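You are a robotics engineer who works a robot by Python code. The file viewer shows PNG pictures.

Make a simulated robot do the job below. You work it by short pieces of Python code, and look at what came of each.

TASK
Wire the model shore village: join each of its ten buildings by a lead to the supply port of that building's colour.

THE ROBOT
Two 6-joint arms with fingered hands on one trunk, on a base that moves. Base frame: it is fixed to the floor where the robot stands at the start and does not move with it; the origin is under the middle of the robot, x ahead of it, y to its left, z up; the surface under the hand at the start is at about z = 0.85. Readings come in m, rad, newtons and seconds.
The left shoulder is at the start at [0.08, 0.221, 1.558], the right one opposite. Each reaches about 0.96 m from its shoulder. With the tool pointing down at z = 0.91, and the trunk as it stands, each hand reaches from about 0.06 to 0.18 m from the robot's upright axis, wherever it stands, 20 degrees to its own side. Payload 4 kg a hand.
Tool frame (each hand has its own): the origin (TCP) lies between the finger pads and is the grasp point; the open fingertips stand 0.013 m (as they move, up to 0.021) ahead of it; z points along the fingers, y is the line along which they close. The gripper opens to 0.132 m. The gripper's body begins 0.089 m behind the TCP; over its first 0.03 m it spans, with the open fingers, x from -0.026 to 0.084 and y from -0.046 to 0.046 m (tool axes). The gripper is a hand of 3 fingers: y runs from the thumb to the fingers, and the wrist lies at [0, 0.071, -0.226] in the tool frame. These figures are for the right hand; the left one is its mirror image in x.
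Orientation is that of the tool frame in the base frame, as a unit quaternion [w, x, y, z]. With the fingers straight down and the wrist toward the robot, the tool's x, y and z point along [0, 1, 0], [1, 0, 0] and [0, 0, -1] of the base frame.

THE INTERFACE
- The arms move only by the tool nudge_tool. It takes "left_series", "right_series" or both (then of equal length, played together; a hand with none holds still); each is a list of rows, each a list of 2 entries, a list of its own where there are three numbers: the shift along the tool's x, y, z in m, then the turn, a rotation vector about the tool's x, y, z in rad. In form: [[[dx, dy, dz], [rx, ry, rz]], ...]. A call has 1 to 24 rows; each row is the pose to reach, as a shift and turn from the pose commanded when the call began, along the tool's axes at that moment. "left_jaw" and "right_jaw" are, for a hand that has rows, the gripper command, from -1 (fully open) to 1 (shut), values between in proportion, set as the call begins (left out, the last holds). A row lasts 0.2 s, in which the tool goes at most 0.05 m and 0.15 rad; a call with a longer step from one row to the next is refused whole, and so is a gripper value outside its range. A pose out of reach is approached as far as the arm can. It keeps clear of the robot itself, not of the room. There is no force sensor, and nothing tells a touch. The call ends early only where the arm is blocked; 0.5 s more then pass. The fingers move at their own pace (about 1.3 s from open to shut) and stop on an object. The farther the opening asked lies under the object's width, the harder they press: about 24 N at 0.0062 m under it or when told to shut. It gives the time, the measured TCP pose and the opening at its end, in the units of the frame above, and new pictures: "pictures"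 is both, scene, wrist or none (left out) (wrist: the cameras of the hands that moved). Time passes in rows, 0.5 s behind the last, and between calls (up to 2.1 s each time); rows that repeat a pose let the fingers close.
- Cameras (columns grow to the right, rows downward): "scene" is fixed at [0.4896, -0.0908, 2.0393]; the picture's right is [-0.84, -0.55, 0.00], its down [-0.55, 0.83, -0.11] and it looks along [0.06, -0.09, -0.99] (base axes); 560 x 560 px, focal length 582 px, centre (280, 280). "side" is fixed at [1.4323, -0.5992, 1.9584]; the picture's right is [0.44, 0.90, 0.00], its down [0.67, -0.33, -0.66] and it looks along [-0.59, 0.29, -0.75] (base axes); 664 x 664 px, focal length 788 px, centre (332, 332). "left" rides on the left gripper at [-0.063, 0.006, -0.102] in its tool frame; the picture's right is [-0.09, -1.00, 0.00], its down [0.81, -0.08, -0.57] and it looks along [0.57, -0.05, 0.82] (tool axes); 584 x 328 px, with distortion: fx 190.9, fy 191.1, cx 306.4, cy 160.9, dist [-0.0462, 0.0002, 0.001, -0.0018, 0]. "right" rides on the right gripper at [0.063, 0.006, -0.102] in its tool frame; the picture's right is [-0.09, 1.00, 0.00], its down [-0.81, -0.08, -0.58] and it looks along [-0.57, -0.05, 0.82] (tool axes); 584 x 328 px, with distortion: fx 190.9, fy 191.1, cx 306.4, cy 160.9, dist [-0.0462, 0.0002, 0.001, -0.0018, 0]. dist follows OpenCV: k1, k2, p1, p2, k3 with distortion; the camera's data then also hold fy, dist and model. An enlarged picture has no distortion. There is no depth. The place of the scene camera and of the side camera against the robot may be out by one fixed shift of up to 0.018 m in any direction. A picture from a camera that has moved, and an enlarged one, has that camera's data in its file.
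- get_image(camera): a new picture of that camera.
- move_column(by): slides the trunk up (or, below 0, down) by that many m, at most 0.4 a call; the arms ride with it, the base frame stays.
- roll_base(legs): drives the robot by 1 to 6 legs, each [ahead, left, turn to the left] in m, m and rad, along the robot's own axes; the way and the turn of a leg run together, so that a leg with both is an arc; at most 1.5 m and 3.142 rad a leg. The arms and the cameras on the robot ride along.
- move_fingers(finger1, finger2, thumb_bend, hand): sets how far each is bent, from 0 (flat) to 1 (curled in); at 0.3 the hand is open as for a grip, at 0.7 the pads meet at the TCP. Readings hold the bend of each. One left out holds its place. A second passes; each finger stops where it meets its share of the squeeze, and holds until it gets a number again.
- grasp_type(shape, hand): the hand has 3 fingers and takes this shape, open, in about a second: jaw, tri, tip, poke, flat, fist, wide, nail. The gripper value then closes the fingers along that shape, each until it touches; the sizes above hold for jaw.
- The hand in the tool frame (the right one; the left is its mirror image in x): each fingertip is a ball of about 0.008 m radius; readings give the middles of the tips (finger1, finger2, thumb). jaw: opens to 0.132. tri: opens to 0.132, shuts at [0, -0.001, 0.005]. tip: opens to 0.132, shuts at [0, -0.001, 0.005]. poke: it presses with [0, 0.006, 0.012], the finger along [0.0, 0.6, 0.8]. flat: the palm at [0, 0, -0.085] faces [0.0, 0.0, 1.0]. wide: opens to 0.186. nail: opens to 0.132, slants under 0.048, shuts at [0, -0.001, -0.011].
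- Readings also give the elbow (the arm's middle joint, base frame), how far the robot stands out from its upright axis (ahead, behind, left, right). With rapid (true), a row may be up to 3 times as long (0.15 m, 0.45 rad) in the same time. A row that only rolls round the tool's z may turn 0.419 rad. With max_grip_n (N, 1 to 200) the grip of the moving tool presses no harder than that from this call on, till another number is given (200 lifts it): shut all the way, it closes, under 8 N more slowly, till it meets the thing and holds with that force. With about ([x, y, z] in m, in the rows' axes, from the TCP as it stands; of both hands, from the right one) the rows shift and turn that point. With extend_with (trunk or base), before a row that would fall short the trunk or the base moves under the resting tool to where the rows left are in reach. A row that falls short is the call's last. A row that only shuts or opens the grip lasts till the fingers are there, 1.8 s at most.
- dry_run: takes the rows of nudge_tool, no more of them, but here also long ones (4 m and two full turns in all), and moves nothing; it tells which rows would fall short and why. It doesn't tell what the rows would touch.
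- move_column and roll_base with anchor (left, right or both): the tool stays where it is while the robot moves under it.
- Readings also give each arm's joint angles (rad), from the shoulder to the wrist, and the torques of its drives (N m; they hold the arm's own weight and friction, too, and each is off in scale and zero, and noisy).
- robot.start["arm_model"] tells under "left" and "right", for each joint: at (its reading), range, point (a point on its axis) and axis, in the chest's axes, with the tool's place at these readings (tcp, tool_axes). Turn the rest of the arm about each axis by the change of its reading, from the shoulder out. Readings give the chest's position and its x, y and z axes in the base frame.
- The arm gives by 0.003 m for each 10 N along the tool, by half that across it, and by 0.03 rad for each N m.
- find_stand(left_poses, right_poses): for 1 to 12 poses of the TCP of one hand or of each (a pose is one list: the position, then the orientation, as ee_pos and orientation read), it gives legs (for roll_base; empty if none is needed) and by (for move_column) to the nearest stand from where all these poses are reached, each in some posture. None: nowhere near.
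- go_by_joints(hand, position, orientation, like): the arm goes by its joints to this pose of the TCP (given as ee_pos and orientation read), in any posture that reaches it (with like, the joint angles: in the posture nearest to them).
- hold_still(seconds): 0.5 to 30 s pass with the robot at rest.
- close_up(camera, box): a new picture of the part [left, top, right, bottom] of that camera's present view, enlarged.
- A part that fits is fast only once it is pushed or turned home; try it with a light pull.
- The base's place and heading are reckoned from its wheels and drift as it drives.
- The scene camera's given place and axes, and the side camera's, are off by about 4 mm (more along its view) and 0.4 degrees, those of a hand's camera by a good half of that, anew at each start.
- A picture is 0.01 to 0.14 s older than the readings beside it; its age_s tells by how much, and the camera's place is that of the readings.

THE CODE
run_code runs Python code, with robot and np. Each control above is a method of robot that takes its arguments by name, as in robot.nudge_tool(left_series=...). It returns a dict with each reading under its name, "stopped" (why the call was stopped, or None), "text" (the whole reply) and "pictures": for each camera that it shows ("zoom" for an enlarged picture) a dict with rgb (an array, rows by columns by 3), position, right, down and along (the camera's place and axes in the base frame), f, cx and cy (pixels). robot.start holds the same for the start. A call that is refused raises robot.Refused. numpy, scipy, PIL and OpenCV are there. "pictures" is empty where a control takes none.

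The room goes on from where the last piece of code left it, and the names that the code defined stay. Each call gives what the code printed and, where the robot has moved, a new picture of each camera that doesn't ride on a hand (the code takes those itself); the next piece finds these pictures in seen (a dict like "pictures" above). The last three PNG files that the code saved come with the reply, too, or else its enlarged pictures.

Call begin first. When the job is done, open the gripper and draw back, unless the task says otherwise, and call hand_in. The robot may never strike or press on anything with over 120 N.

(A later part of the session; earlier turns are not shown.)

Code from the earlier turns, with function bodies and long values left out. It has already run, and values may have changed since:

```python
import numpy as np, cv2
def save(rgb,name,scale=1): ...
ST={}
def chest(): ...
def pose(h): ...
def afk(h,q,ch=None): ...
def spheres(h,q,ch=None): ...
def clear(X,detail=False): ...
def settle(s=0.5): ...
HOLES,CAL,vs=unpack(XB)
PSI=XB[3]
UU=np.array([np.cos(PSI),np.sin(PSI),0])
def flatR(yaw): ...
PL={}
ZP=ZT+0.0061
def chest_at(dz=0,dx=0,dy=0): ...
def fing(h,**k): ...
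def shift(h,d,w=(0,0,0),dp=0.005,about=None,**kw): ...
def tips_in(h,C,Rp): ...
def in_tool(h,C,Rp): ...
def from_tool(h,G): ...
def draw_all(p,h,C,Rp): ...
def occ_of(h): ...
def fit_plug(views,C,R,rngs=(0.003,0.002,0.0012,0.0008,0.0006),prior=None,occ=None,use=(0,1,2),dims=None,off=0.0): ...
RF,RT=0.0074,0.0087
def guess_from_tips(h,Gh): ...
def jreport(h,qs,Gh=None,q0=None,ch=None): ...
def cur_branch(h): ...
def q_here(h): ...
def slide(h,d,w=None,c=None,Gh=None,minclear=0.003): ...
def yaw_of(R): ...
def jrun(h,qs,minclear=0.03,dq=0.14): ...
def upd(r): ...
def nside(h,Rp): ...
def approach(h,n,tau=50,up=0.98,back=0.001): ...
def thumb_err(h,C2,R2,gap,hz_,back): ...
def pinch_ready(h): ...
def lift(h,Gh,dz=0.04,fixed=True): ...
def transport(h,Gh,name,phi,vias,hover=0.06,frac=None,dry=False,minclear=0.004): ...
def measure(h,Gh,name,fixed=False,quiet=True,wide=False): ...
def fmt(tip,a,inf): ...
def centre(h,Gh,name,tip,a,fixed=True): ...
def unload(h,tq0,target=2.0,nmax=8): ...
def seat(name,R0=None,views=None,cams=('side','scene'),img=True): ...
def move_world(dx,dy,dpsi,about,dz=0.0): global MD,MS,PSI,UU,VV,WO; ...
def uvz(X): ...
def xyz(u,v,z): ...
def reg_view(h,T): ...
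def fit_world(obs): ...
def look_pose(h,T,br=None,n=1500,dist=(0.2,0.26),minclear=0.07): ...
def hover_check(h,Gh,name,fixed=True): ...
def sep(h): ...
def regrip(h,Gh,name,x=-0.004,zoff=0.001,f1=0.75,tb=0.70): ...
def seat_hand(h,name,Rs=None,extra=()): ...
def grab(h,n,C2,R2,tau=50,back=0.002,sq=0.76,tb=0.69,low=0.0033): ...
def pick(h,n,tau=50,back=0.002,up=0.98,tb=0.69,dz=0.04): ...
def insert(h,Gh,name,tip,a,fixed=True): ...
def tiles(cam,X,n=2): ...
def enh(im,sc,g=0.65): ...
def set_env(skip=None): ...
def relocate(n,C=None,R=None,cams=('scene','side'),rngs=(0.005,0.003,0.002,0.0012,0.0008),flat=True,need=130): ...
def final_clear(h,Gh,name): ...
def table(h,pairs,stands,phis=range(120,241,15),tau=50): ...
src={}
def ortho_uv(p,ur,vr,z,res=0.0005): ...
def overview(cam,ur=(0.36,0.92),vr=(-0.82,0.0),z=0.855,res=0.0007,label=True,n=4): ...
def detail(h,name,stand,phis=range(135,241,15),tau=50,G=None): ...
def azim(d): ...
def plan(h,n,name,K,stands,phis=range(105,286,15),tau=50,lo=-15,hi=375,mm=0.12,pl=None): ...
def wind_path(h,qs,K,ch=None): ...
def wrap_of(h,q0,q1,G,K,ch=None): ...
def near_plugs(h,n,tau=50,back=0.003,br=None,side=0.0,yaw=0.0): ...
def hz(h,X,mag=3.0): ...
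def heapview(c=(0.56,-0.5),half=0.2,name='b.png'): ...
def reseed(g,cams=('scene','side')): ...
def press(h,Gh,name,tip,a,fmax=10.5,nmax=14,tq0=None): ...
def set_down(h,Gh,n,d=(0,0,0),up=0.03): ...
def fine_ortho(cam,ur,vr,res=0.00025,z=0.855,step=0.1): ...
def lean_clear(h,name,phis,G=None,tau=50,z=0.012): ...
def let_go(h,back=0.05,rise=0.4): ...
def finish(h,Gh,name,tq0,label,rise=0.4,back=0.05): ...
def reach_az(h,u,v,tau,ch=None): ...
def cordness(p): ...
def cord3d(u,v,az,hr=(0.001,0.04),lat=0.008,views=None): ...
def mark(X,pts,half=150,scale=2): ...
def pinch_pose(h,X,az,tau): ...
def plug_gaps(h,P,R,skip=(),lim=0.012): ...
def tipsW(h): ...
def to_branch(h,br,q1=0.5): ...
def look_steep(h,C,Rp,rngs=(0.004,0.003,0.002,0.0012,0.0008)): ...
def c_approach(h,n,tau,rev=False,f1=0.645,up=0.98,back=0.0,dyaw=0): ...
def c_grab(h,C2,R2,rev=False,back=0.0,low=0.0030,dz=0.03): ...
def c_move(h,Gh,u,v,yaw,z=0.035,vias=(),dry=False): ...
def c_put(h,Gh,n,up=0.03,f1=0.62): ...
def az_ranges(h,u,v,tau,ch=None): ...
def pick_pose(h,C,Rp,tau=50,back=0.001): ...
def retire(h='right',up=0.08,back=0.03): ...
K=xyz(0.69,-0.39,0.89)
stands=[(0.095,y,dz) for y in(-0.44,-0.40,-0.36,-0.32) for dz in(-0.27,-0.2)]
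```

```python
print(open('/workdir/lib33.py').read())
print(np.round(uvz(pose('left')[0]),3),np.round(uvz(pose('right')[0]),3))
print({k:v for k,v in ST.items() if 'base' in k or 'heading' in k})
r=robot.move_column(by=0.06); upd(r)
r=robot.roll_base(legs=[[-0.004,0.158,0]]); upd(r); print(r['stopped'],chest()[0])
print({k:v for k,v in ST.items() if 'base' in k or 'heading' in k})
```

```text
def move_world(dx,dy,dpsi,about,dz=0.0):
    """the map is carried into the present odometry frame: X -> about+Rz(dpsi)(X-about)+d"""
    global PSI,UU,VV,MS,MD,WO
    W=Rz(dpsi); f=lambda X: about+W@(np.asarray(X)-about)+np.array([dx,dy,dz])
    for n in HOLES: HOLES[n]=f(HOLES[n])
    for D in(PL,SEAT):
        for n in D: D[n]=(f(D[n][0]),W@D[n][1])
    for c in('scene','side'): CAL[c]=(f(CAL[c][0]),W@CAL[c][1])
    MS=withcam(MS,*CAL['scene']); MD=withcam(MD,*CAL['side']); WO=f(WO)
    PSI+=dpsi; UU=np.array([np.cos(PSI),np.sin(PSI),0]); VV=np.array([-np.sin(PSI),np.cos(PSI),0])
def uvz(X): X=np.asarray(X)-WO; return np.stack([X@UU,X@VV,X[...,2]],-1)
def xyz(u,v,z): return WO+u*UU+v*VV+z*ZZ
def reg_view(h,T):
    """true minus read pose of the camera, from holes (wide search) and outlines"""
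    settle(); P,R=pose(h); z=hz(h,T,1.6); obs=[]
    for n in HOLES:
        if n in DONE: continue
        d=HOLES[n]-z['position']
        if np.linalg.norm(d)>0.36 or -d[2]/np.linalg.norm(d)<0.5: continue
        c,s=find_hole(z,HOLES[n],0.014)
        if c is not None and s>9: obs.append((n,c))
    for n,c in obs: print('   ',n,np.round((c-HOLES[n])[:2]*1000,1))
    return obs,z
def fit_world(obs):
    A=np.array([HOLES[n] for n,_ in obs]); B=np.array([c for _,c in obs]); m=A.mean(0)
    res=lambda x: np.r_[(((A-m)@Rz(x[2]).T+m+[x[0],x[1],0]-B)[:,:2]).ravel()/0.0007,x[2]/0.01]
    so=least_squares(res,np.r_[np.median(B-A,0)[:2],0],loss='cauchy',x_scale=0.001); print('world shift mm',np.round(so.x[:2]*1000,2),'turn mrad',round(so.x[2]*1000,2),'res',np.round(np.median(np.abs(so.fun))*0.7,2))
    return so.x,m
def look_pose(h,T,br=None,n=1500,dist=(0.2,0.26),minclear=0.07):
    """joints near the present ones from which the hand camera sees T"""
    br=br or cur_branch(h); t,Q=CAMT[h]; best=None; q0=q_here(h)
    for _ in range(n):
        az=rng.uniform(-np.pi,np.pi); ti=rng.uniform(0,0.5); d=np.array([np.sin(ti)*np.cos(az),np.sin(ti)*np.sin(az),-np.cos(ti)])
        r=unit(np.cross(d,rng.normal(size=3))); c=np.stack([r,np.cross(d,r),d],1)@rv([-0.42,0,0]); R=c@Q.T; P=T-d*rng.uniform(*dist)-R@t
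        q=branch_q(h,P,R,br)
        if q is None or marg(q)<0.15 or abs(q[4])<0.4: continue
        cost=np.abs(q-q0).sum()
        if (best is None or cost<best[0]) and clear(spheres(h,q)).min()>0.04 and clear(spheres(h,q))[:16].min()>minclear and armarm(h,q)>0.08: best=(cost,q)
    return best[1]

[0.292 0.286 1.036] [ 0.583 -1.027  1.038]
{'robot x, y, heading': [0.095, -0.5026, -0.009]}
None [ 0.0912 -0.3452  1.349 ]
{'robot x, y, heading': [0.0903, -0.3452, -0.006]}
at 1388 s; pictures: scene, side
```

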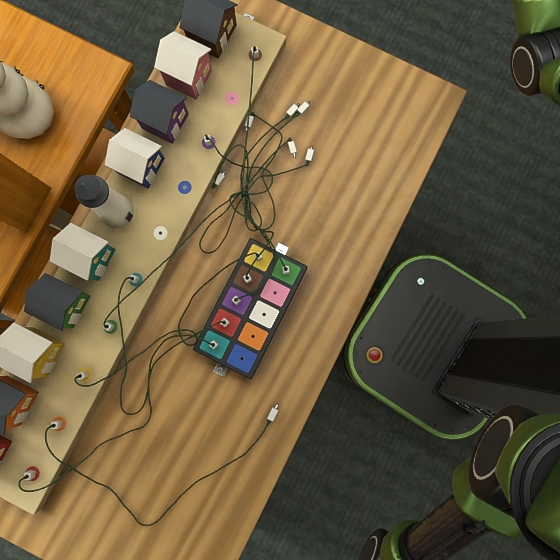

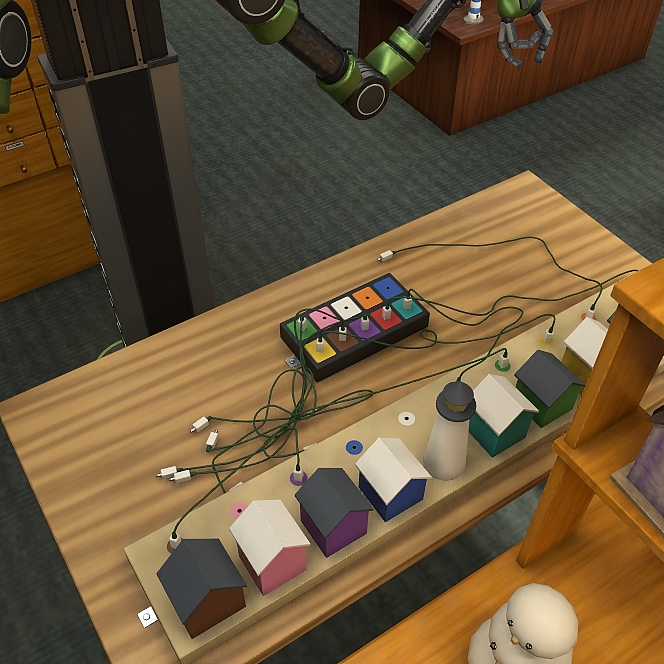

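```python
h='left'
print(src['to_branch'][1] if 'to_branch' in src else 'no src'); print(np.round(q_here(h),2),cur_branch(h))
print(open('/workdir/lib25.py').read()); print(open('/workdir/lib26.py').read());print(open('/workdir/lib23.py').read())
```

```text
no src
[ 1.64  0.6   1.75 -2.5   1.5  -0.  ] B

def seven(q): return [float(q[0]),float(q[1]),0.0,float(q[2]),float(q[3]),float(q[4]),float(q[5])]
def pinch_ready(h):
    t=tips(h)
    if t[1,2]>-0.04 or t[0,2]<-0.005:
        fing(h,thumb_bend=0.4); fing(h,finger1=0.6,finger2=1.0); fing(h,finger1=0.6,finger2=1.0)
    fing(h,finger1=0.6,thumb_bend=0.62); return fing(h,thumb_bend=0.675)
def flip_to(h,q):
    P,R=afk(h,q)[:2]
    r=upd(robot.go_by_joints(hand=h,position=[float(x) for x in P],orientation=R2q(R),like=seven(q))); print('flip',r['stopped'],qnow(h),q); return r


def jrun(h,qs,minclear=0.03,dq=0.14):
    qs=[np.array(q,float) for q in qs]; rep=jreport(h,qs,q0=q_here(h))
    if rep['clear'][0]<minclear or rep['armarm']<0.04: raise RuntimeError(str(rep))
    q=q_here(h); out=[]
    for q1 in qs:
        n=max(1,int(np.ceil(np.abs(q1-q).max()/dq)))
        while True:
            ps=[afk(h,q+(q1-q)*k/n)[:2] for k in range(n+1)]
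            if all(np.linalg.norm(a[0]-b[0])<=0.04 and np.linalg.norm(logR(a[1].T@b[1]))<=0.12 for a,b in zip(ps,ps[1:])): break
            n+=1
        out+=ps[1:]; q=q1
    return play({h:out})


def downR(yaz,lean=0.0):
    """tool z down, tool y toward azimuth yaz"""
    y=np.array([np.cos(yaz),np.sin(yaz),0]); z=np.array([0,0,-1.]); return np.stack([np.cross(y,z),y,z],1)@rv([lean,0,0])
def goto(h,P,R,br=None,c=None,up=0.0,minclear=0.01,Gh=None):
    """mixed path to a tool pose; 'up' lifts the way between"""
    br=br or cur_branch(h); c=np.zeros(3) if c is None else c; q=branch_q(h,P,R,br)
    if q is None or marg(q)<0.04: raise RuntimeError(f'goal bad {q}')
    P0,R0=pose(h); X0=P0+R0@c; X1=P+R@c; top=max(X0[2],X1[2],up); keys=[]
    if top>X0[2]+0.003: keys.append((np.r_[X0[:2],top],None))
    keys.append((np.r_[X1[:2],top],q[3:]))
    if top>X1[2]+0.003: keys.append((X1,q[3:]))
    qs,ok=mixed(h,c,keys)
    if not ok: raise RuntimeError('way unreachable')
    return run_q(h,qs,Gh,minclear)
at 1388 s; pictures: none, as the robot has not moved
```

```python
import dis
c=to_branch.__code__; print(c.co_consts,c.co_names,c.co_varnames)
print(np.round(uvz(pose(h)[0]),3))
```

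```text
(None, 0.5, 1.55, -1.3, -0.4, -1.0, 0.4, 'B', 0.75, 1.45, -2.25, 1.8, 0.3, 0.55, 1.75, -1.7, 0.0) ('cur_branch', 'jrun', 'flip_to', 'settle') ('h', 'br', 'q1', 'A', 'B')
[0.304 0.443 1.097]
at 1388 s; pictures: none, as the robot has not moved
```

```python
import io
s=io.StringIO(); dis.dis(to_branch,file=s)
print(' '.join((l.split('(')[-1].rstrip(')') if '(' in l else l.split()[-2 if l.split()[-1].isdigit() else -1]) for l in s.getvalue().splitlines() if l.strip()))
```

```text
RESUME cur_branch + NULL h CALL br == to L1 None q1 0.5 1.55 -1.3 -0.4 -1.0 BUILD_LIST A, q1 0.5 1.55 -1.3 0.4 -1.0 BUILD_LIST B br 'B' == to L2 jrun + NULL h, A BUILD_LIST CALL POP_TOP flip_to + NULL h, B CALL POP_TOP settle + NULL CALL POP_TOP jrun + NULL h, q1 0.75 1.45 -2.25 1.8 0.3 BUILD_LIST BUILD_LIST CALL POP_TOP to L3 jrun + NULL h, B BUILD_LIST CALL POP_TOP flip_to + NULL h, A CALL POP_TOP settle + NULL CALL POP_TOP jrun + NULL h, q1 0.55 1.75 0.3 -1.7 0.0 BUILD_LIST BUILD_LIST CALL POP_TOP settle + NULL CALL POP_TOP None
at 1388 s; pictures: none, as the robot has not moved
```

```python
for q1 in(0.15,0.5,0.9):
    for q in([q1,0.5,1.55,-1.3,0.4,-1.0],[q1,0.5,1.55,-1.3,-0.4,-1.0],[q1,0.55,1.75,0.3,-1.7,0.0]):
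        q=np.array(q); print(q1,np.round(uvz(afk(h,q)[0]),2),np.round(clear(spheres(h,q)).min(),3),end=' | ')
    print(jreport(h,[np.array([q1,0.5,1.55,-1.3,0.4,-1.0])],q0=q_here(h))['clear'])
```

```text
0.15 [ 0.87 -0.26  1.21] 0.059 | 0.15 [ 0.92 -0.09  1.19] 0.078 | 0.15 [ 0.85 -0.18  1.13] 0.008 | (0.059, 'tower', np.int64(7))
0.5 [ 0.87 -0.    1.21] 0.114 | 0.5 [0.85 0.17 1.19] 0.114 | 0.5 [0.82 0.06 1.13] 0.103 | (0.114, 'table', np.int64(18))
0.9 [0.76 0.26 1.21] 0.125 | 0.9 [0.68 0.42 1.19] 0.125 | 0.9 [0.69 0.31 1.13] 0.132 | (0.125, 'table', np.int64(18))
at 1388 s; pictures: none, as the robot has not moved
```

```python
to_branch(h,'A',q1=0.9); print(cur_branch(h),np.round(q_here(h),2))
T1=HOLES['p_white']*0.5+HOLES['p_orange']*0.5
q=look_pose(h,T1); print(np.round(q,2),np.round(uvz(afk(h,q)[0]),3)); jrun(h,[q]); o1,z1=reg_view(h,T1)
T2=HOLES['s_white']*0.5+HOLES['s_blue']*0.5
q=look_pose(h,T2-0.03*UU); print(np.round(q,2),np.round(uvz(afk(h,q)[0]),3)); jrun(h,[q]); o2,z2=reg_view(h,T2)
save(np.hstack([z1['rgb'][:327],z2['rgb'][:327]]),'a.png')
x,m=fit_world(o1+o2)
```

```text
flip None [ 0.909  0.497  1.562 -1.262 -0.391 -1.035] [0.9, 0.5, 1.55, -1.3, -0.4, -1.0]
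A [ 0.9   0.55  1.75  0.3  -1.7   0.  ]
[ 0.1   0.08  2.35  0.37 -1.81  2.72] [ 0.527 -0.174  0.987]
    p_orange [-0.6  1.5]
    p_white [-0.5  1.4]
[-0.11  0.21  2.04  0.31 -1.15  2.56] [ 0.696 -0.286  1.003]
    s_blue [-1.4  1.6]
world shift mm [-0.78  1.49] turn mrad -0.3 res 0.17
at 1408 s; pictures: scene, side, a.png
```

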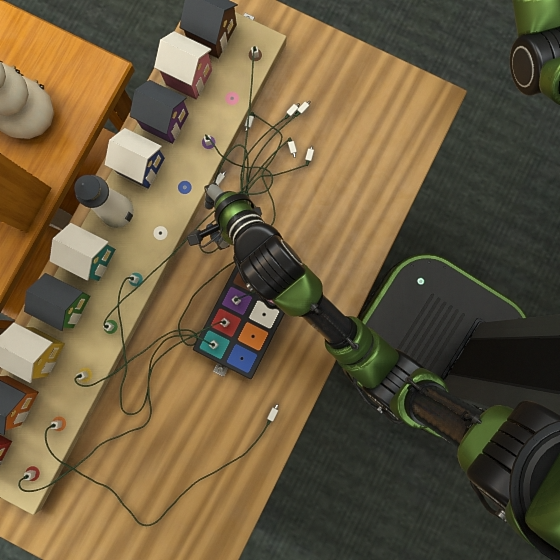

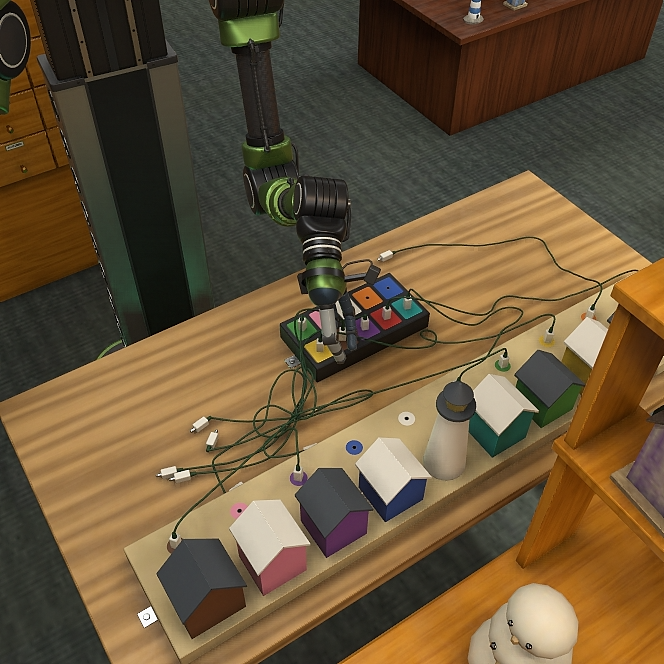

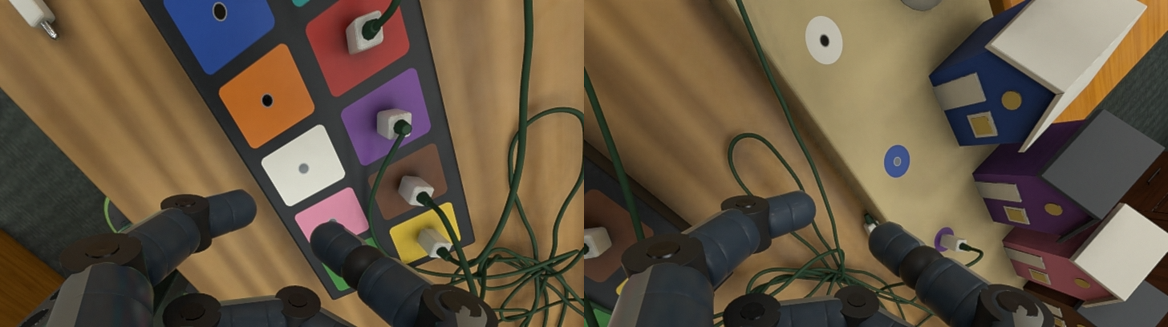

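```python
move_world(*x,m); set_env()
C2_,R2_,im=c_approach(h,'B2',15,up=1.0,back=-0.015)
w=robot.get_image(camera=h)['pictures'][h]['rgb'][:327]
save(np.hstack([im,w]),'a.png'); print(np.round(q_here(h),2))
```

```text
gaps {'B1': (0.0041, 0)}
approach: fit-map [-0.4  1.   0.7] [-2.4  2.2 -0.9] {0: (156, 196)} tips [[ 18.2 -17.3  17. ]
 [ 14.4  14.6  19.5]]
[-0.64  0.74  0.97 -0.36 -1.18 -2.09]
at 1426 s; pictures: scene, side, a.png
```

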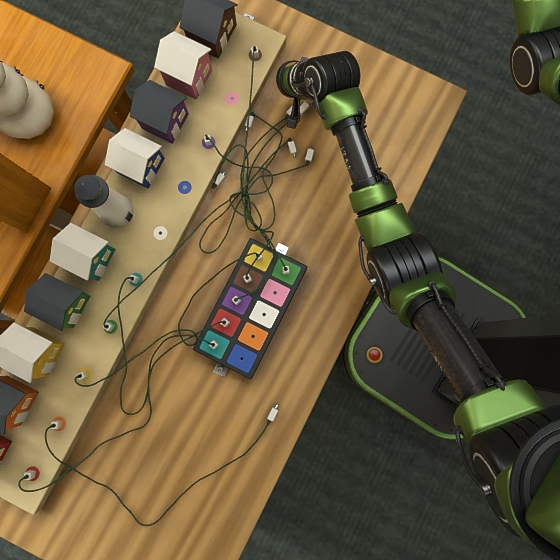

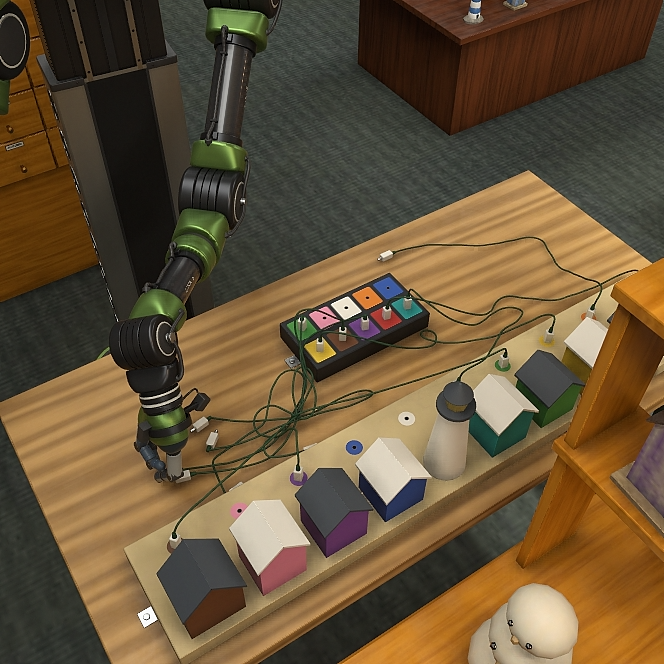

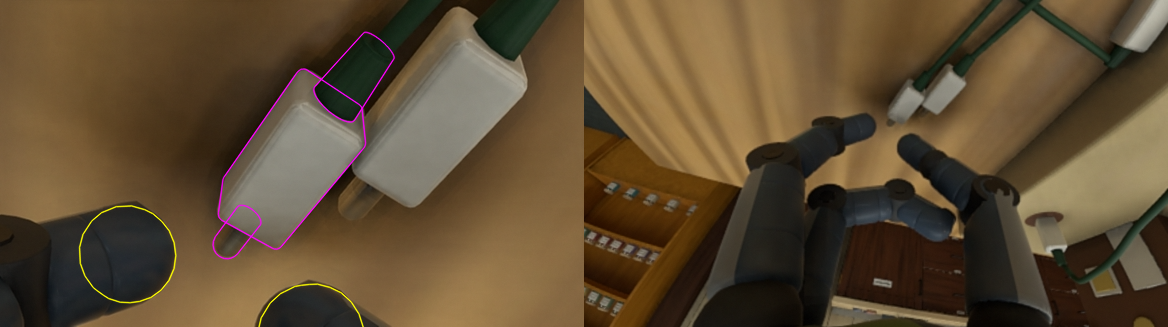

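```python
def c_grab2(h,C2,R2,x0=0.015,x1=0.006,low=0.0030,dz=0.012,rev=False):
    Rg=flatR(yaw_of(R2)+np.pi*rev); ns=nside(h,Rg); T=tipsW(h); e=C2+x0*Rg[:,0]-(T[0]+T[2])/2; e[2]=0
    lat=np.clip((C2-T[2])@ns-(0.006+RT+0.0012),-0.006,0.006); e=e-ns*(e@ns)+ns*lat
    shift(h,e,dp=0.003); settle(); T=tipsW(h); shift(h,[0,0,ZP+0.0004+low-T[2,2]],dp=0.004); settle()
    shift(h,(x1-x0)*Rg[:,0],dp=0.003); settle()
    C2,R2,inf=look_steep(h,C2,R2,(0.002,0.0012,0.0008)); print('  down',np.round(tips_in(h,C2,R2)[[0,2]]*1000,1),inf['per']); ims=[draw_all(inf['z'],h,C2,R2)]
    G0=in_tool(h,C2,R2); fing(h,finger1=0.76,thumb_bend=0.69); settle(); s0=sep(h)
    shift(h,[0,0,dz],dp=0.006); settle(); print('  sep',s0,sep(h))
    G0=guess_from_tips(h,G0); C,Rp=from_tool(h,G0); z=hz(h,C,4); C0=C.copy()
    C,Rp,inf=fit_plug([z],C,Rp,(0.003,0.002,0.0012,0.0008),occ=occ_of(h),prior=lambda c,r:[(c[2]-C0[2])/0.001]); print('  held',np.round(tips_in(h,C,Rp)[[0,2]]*1000,1),inf['per'],'axis',np.round(Rp[:,0],2))
    ims.append(draw_all(z,h,C,Rp)); return in_tool(h,C,Rp),ims
Gh,ims=c_grab2(h,C2_,R2_); save(np.hstack(ims),'a.png')
```

```text
down [[  8.7 -14.6   3.8]
 [  5.5  17.1   4.9]] {0: (139, 176)}
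  sep 0.0227 0.0242
  held [[  5.9 -11.8   5.3]
 [  6.   12.4   4.3]] {0: (120, 144)} axis [-0.26 -0.97  0.03]
at 1435 s; pictures: scene, side, a.png
```

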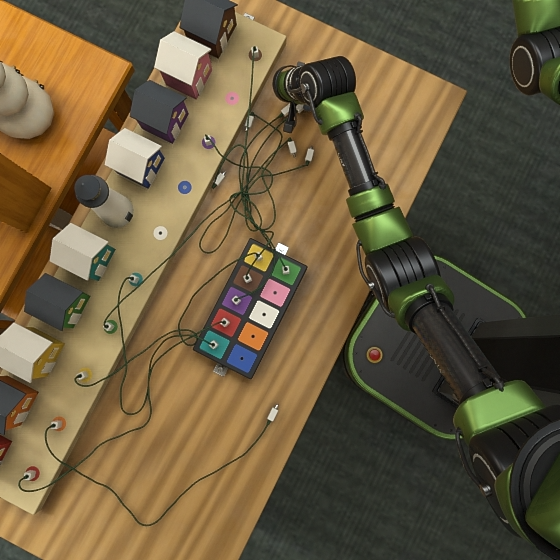

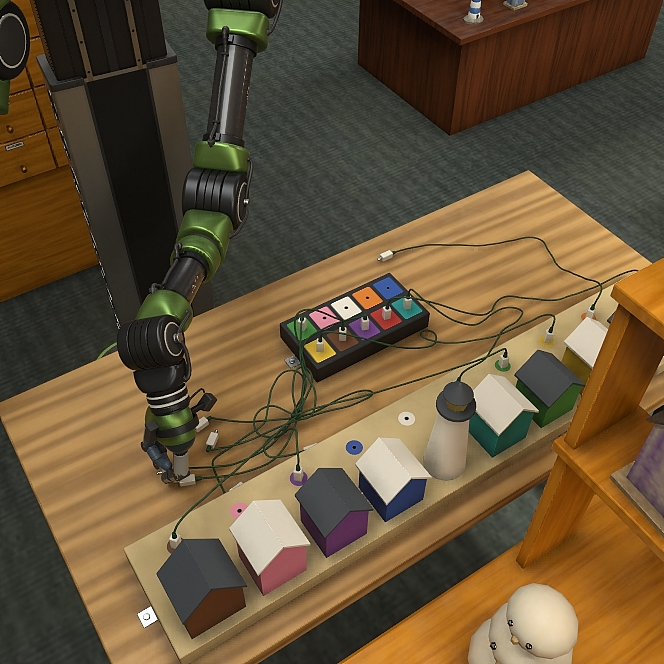

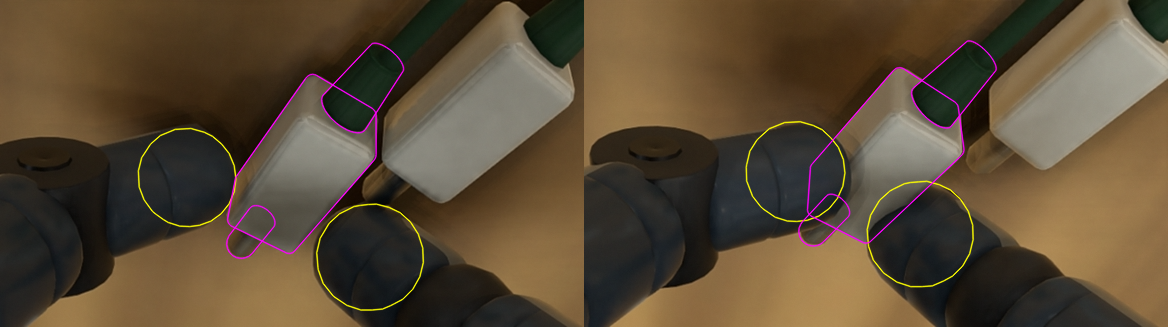

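```python
c_move(h,Gh,0.632,-0.640,250,z=0.012); print(sep(h))
c_move(h,Gh,0.607,-0.680,249,z=0.012); print(sep(h))
heapview((0.66,-0.48),0.24)
```

```text
carry True {'n': 4, 'margin': 0.548, 'clear': (0.012, 'table', 5), 'plug': 0.0067, 'armarm': 0.168, 'minq5': 1.17} [-0.75  0.68  1.04 -0.51 -1.17 -1.95]
0.0242
carry True {'n': 4, 'margin': 0.487, 'clear': (0.0126, 'table', 5), 'plug': 0.0091, 'armarm': 0.127, 'minq5': 1.16} [-0.82  0.74  0.94 -0.55 -1.16 -1.88]
0.0227
at 1439 s; pictures: scene, side, b.png
```

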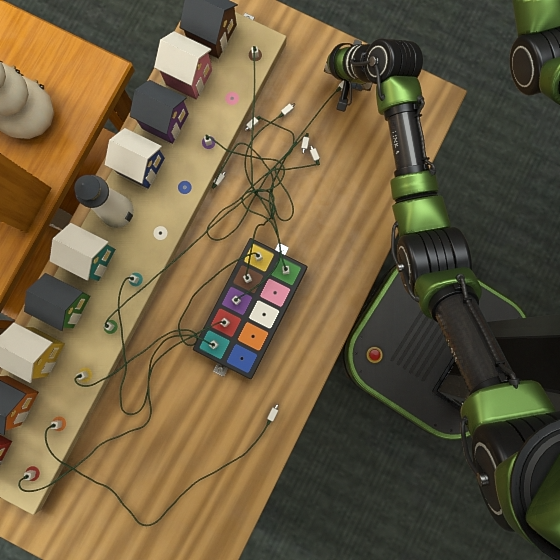

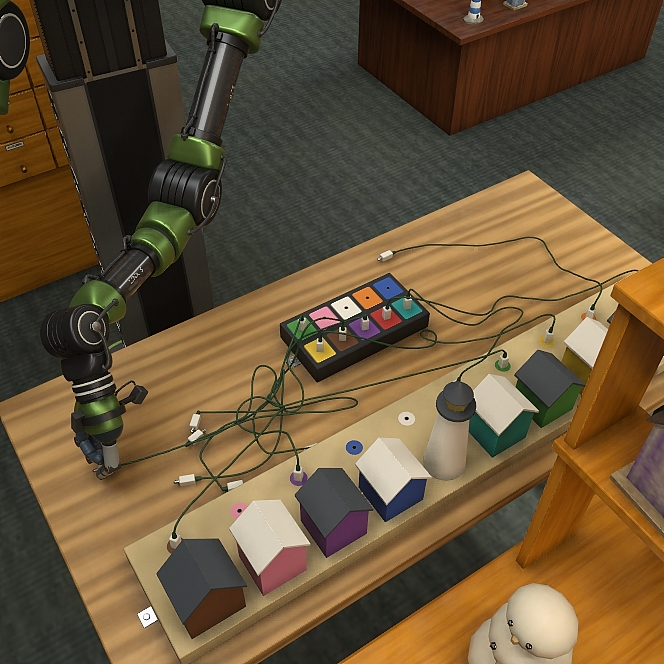

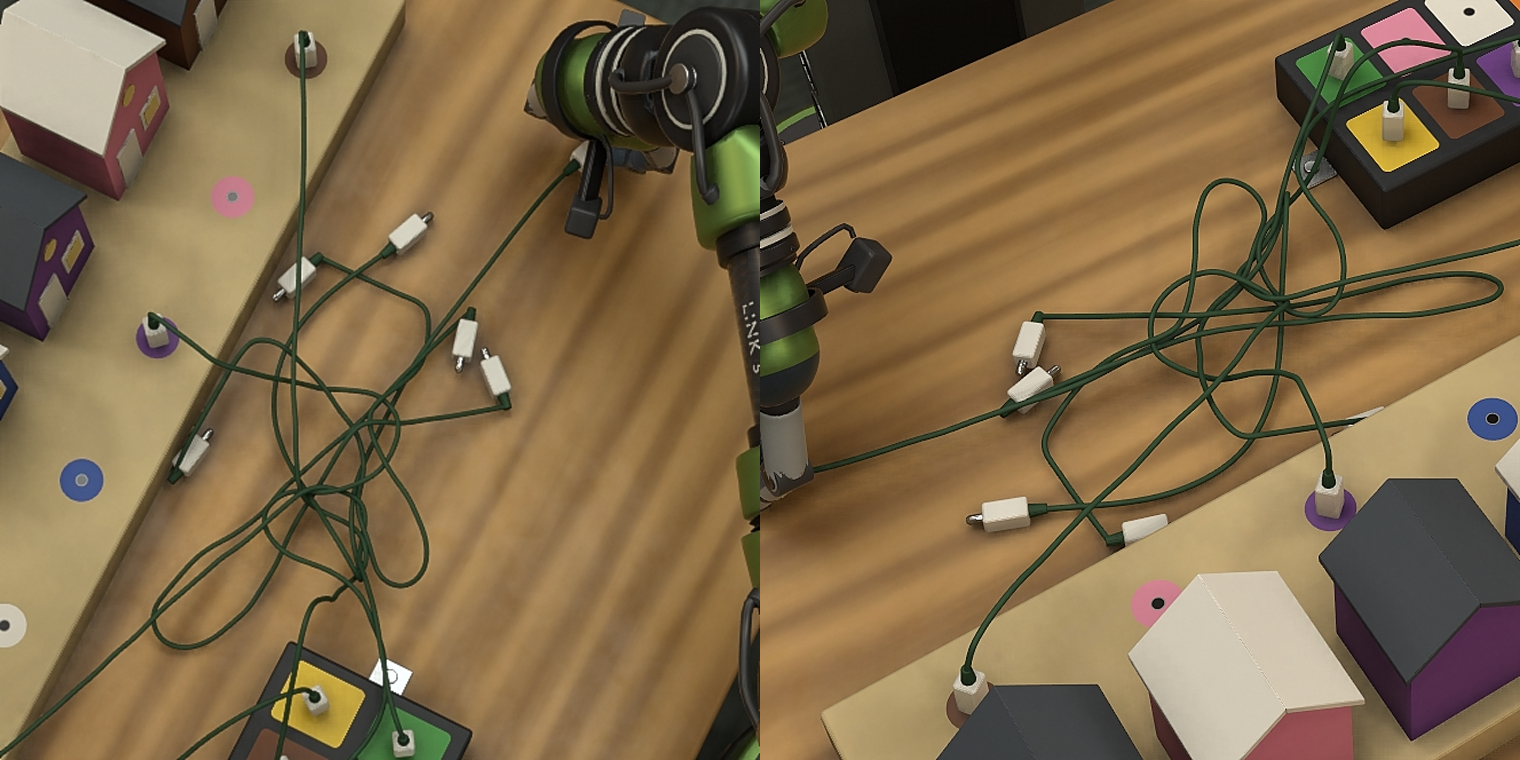

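```python
c_move(h,Gh,0.613,-0.660,249,z=0.010); print(sep(h))
G0=guess_from_tips(h,Gh); C,Rp=from_tool(h,G0); z=hz(h,C,4); C0=C.copy()
C,Rp,inf=fit_plug([z],C,Rp,(0.003,0.002,0.0012,0.0008),occ=occ_of(h),prior=lambda c,r:[(c[2]-C0[2])/0.001]); print('  held',np.round(tips_in(h,C,Rp)[[0,2]]*1000,1),inf['per'],'axis',np.round(Rp[:,0],2))
im0=draw_all(z,h,C,Rp); Gh=in_tool(h,C,Rp)
im=c_put(h,Gh,'B2',up=0.03); save(np.hstack([im0,im]),'a.png')
slide(h,np.array([0,0,0.1])); 
q=q_here(h).copy(); print(np.round(q,2))
q[0]=0.5; q[1]=0.3;q[2]=1.6; print(jreport(h,[q],q0=q_here(h)))
```

```text
carry True {'n': 2, 'margin': 0.522, 'clear': (0.0107, 'table', 5), 'plug': 0.0071, 'armarm': 0.134, 'minq5': 1.16} [-0.79  0.69  1.02 -0.53 -1.17 -1.92]
0.0223
  held [[ 6.1 -7.4  9.5]
 [ 6.6 13.8  2.6]] {0: (83, 141)} axis [-0.28 -0.95  0.12]
  put B2 [ 0.6147 -0.6555  0.8576] -106.9 {0: (164, 204)}
[-0.79  0.57  1.5  -0.51 -1.23 -1.96]
{'clear': (-0.005, 's_teal', np.int64(0)), 'plug': (9.0,), 'armarm': 0.158, 'track': [[0.609, -0.671, 0.999], [0.696, -0.556, 0.977], [0.756, -0.428, 0.956], [0.786, -0.293, 0.935], [0.787, -0.158, 0.915], [0.76, -0.029, 0.896], [0.69, 0.115, 0.873]]}
at 1449 s; pictures: scene, side, a.png
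```

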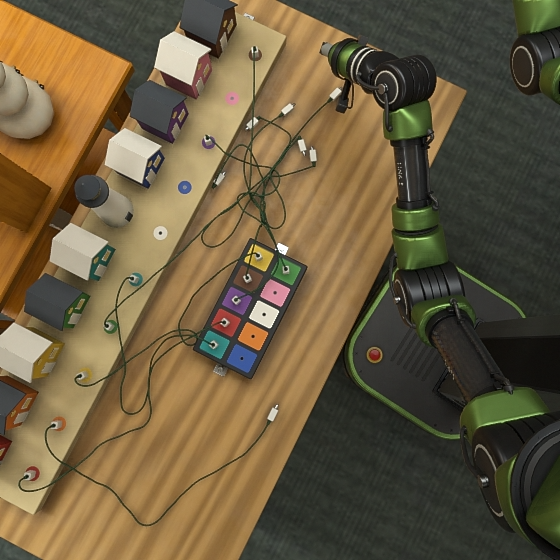

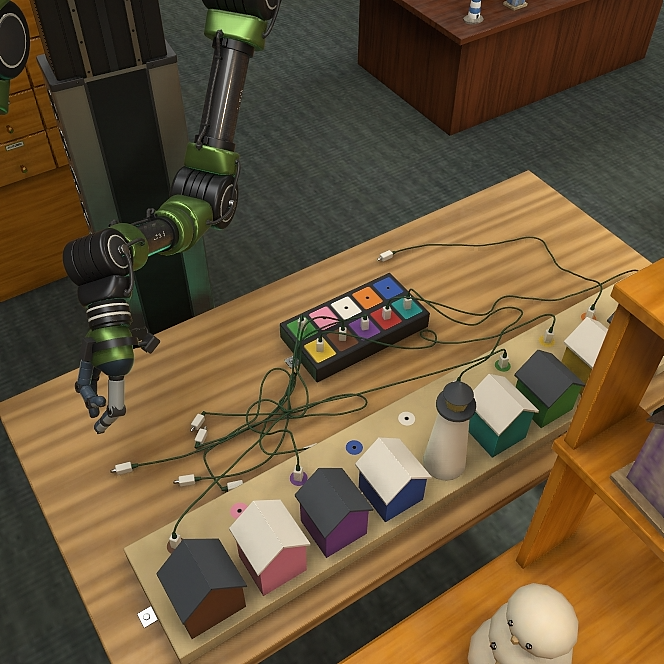

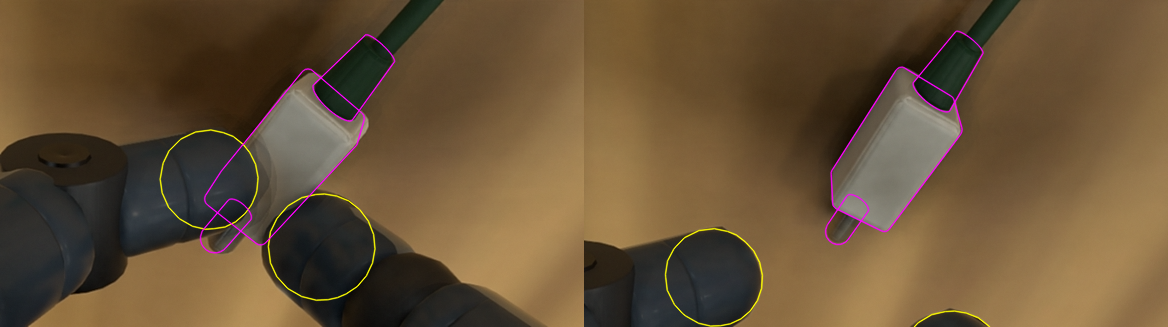

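```python
save(fine_ortho('scene',(0.50,0.82),(-0.68,-0.18),res=0.00035),'a.png'); save(fine_ortho('side',(0.50,0.82),(-0.68,-0.18),res=0.00035),'b.png')
```

```text
at 1449 s; pictures: a.png, b.png
```

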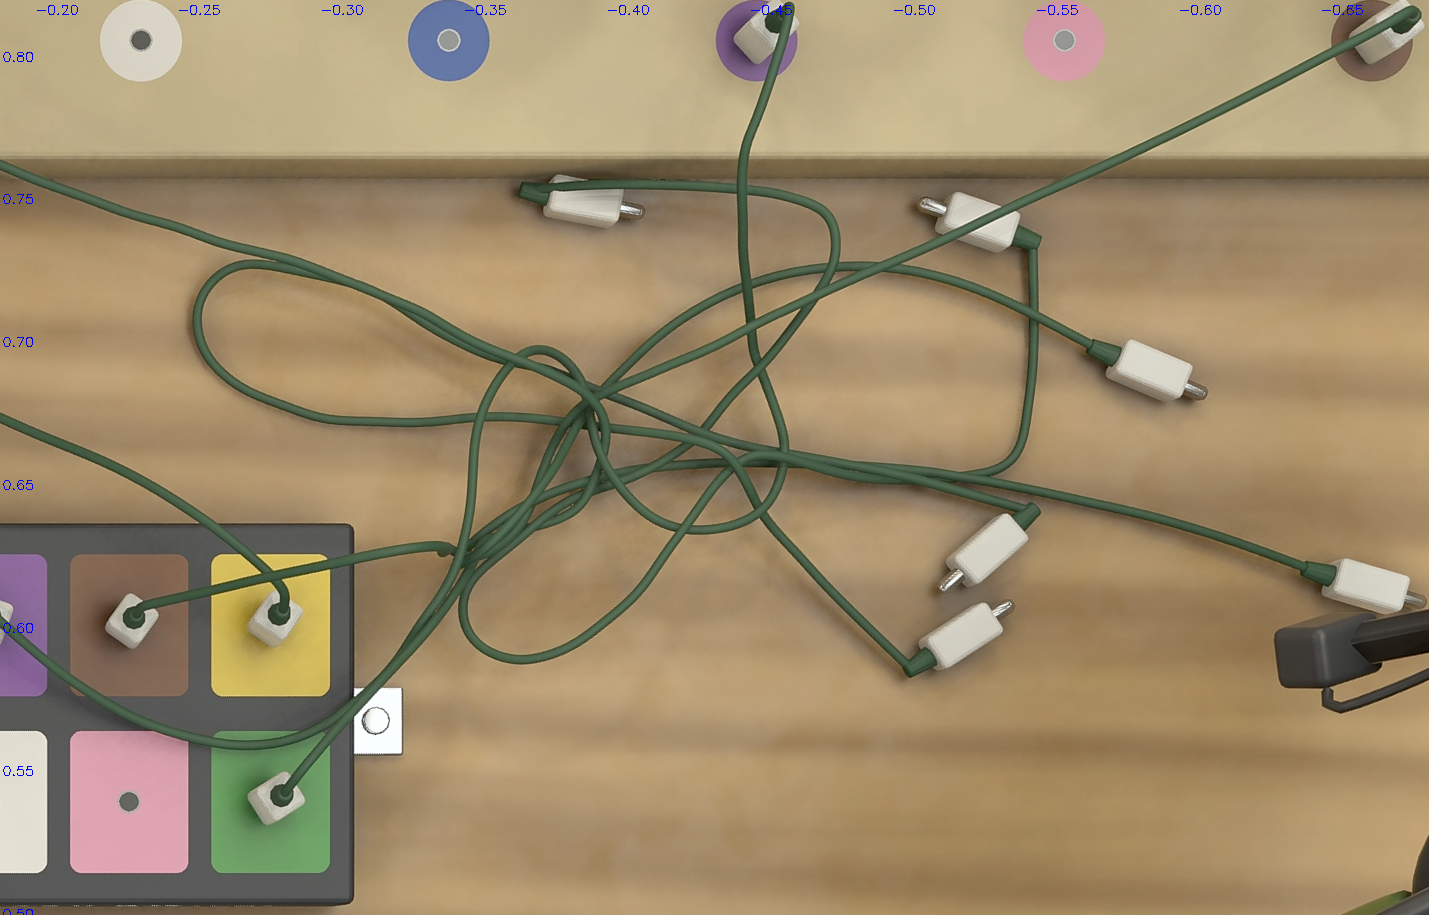

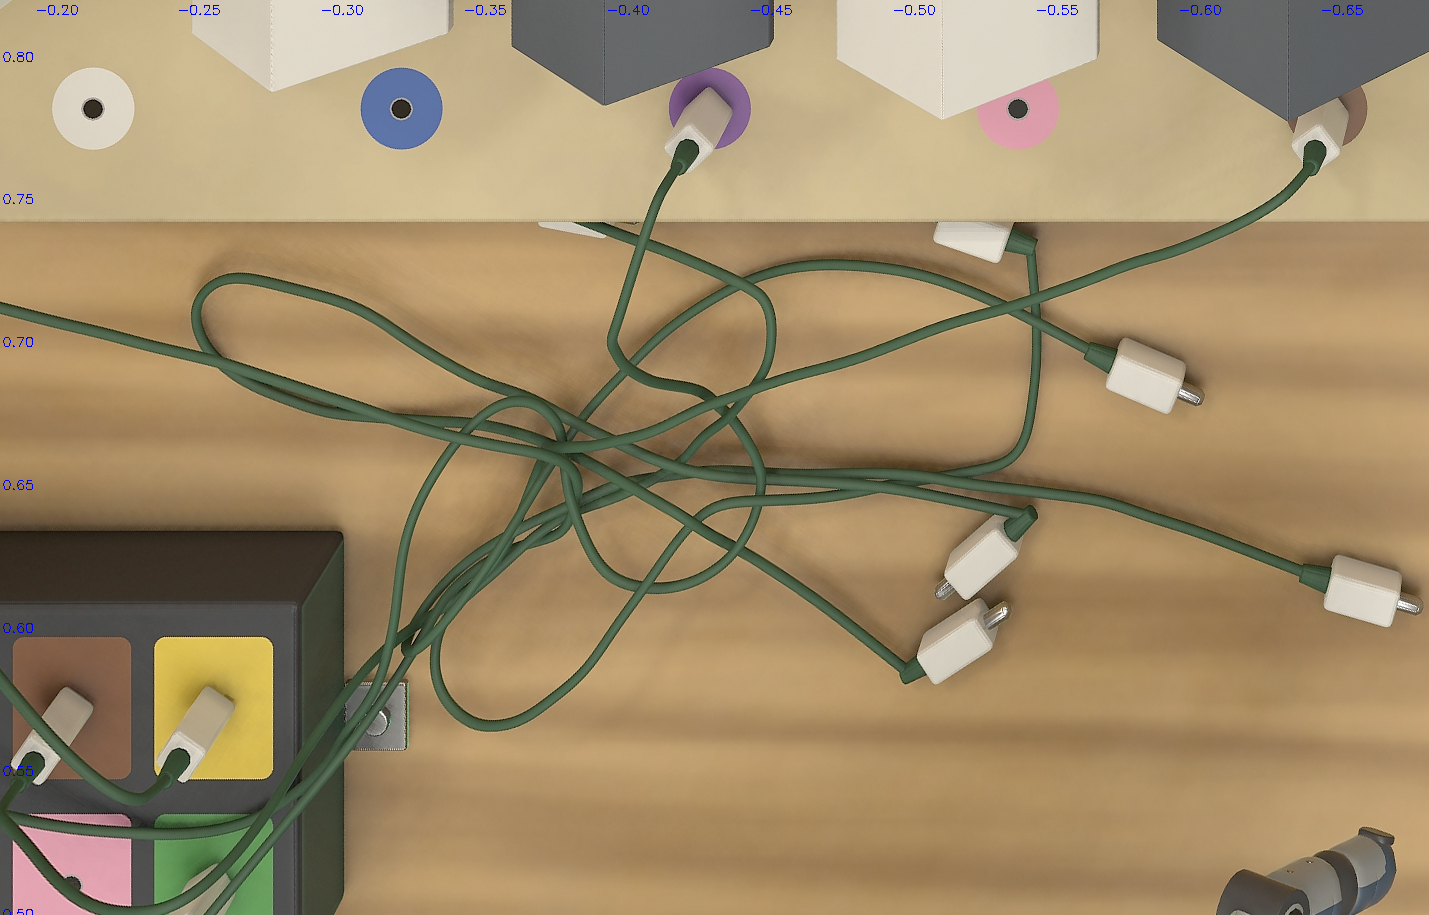

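```python
reseed({'B1':(0.690,-0.575,-113),'C1':(0.628,-0.518,132),'C2':(0.597,-0.509,-58),'A1':(0.742,-0.516,70)})
relocate('B2')
K=xyz(0.65,-0.42,0.875)
for tau in(44,47): near_plugs(h,'B2',tau)
plan('left','B2','p_pink',K,[None],phis=(135,140,145,150,155),lo=-190,hi=190,tau=47)
detail(h,'p_pink',None,(135,140,145,150,155),tau=47)
```

```text
B1 uvz [ 0.6899 -0.5812  0.857 ] yaw(uv) -113.1 pitch,roll [ 0.1 -0.8] {0: (163, 197), 1: (163, 207)}
C1 uvz [ 0.6275 -0.5246  0.8572] yaw(uv) 130.7 pitch,roll [ 1.5 -2.4] {0: (154, 195), 1: (159, 189)}
C2 uvz [ 0.5971 -0.5154  0.857 ] yaw(uv) -57.1 pitch,roll [-0.1  2.5] {0: (157, 198), 1: (166, 194)}
A1 uvz [ 0.7418 -0.5214  0.8573] yaw(uv) 71.0 pitch,roll [0.7 2. ] {0: (132, 193), 1: (90, 126)}
B2 uvz [ 0.6147 -0.6569  0.8569] yaw(uv) -106.4 pitch,roll [-0.  -1.5] {0: (177, 202), 1: (146, 209)}
B2 44 q [-0.58  0.56  1.12  0.09 -0.95 -2.06] marg 0.67 near {} arm clear [0.032 0.064 0.103 0.128 0.129 0.139 0.142 0.145]
B2 47 q [-0.56  0.55  1.12  0.15 -0.92 -2.08] marg 0.67 near {} arm clear [0.026 0.058 0.097 0.121 0.127 0.134 0.134 0.139]
== left B2 p_pink
    None  | A m0.67 140:88 145:92 150:95 155:98
  135 | A [ 0.41 -0.16  2.05  1.26 -1.85  1.09] m0.15 | B [ 0.41 -0.16  2.05 -1.88  1.85 -2.05] m0.15 {'p_green': (0.0194, 1)}
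  140 | A [ 0.4  -0.2   2.1   1.24 -1.76  1.12] m0.24 | B [ 0.4  -0.2   2.1  -1.9   1.76 -2.02] m0.24 {'p_green': (0.0168, 1)}
  145 | A [ 0.38 -0.25  2.13  1.21 -1.67  1.15] m0.34 | B [ 0.38 -0.25  2.13 -1.93  1.67 -1.99] m0.34 {'p_green': (0.0142, 1)}
  150 | A [ 0.36 -0.29  2.17  1.18 -1.56  1.18] m0.40 | B [ 0.36 -0.29  2.17 -1.96  1.56 -1.96] m0.40 {'p_green': (0.0116, 1)}
  155 | A [ 0.32 -0.33  2.2   1.14 -1.46  1.22] m0.37 | B [ 0.32 -0.33  2.2  -2.    1.46 -1.92] m0.37 {'p_green': (0.0091, 1)}
at 1449 s; pictures: 3425_zoom.png, 3426_zoom.png, 3427_zoom.png
```

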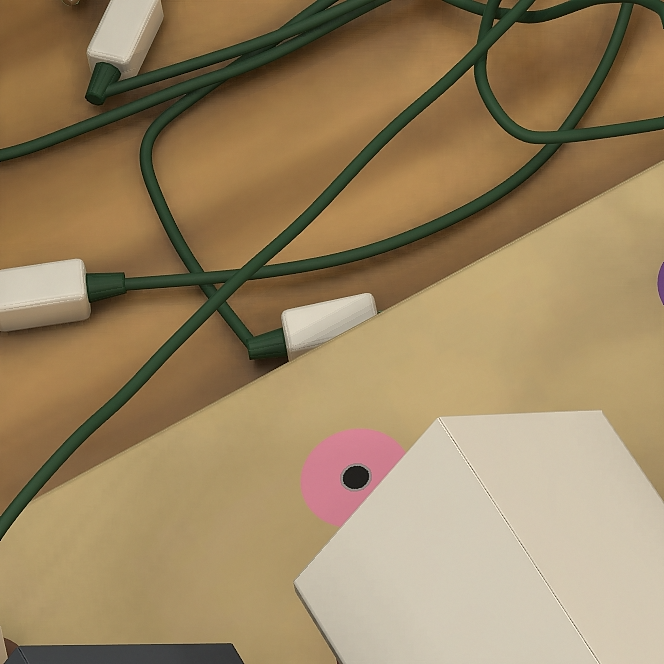

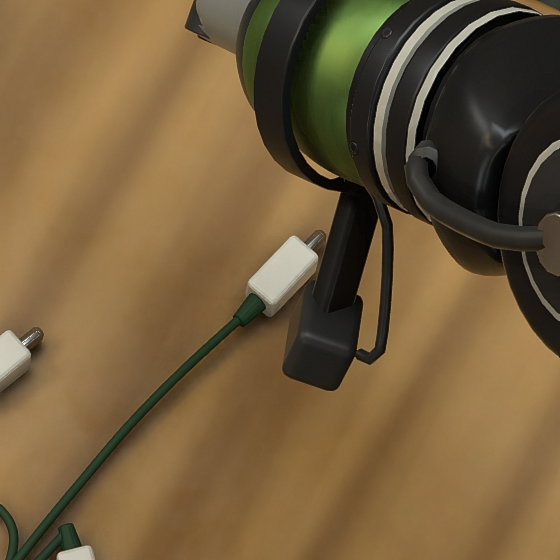

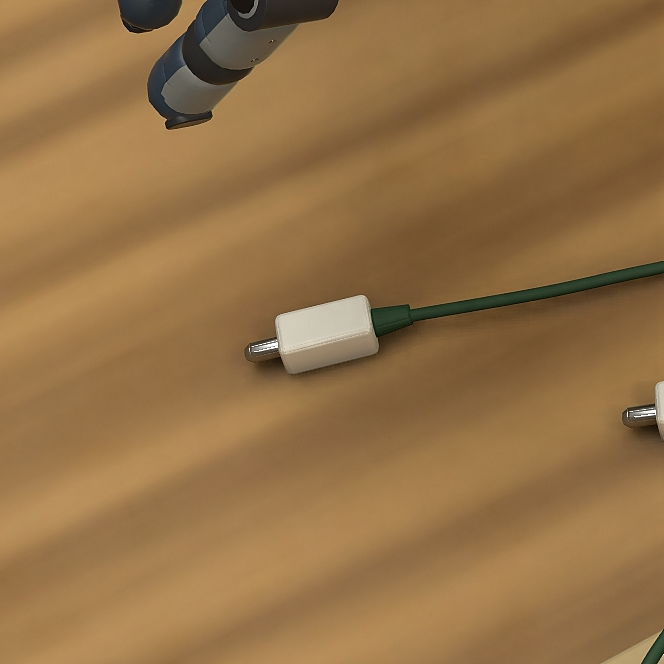

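```python
Gh=pick(h,'B2',tau=47,back=0.003,up=1.0,dz=0.05); print(sep(h))
```

```text
approach: fit-map [0.1 1.  1.8] [-1.3  0.1 -0.4] {0: (124, 150)} thumb [-3.4 16.6 16.3]
  last step [-2.7  0.4 -3. ] {0: (119, 140)}
  left over [-0.4 -0.2 -0.5] {0: (100, 126)}
  closed [-0.0116  0.0095  0.0017  0.     -0.0127  0.005 ] [0.7, 1.0, 0.69] 0.0253
inhand [-8.4 -1.4  8. ] turn vs last [ 0.3  0.5 -9.9] tips [ -1.3 -11.7   5.5] [-2.6 13.5  4.1] {0: (75, 102)} O [0. 0. 0.] axis [-0.337 -0.941  0.017]
  lifted [-0.0116  0.0095  0.0017  0.     -0.0127  0.005 ] 0.0253
inhand [-8.5 -1.5  8. ] turn vs last [-0.3 -0.1  0.8] tips [ -1.4 -11.7   5.6] [-2.4 13.5  4.3] {0: (82, 102), 1: (1, 5), 2: (75, 81)} O [ 1.4 -0.2  1.3] axis [-0.324 -0.946  0.016]
0.0253
at 1463 s; pictures: scene, side, a.png
```

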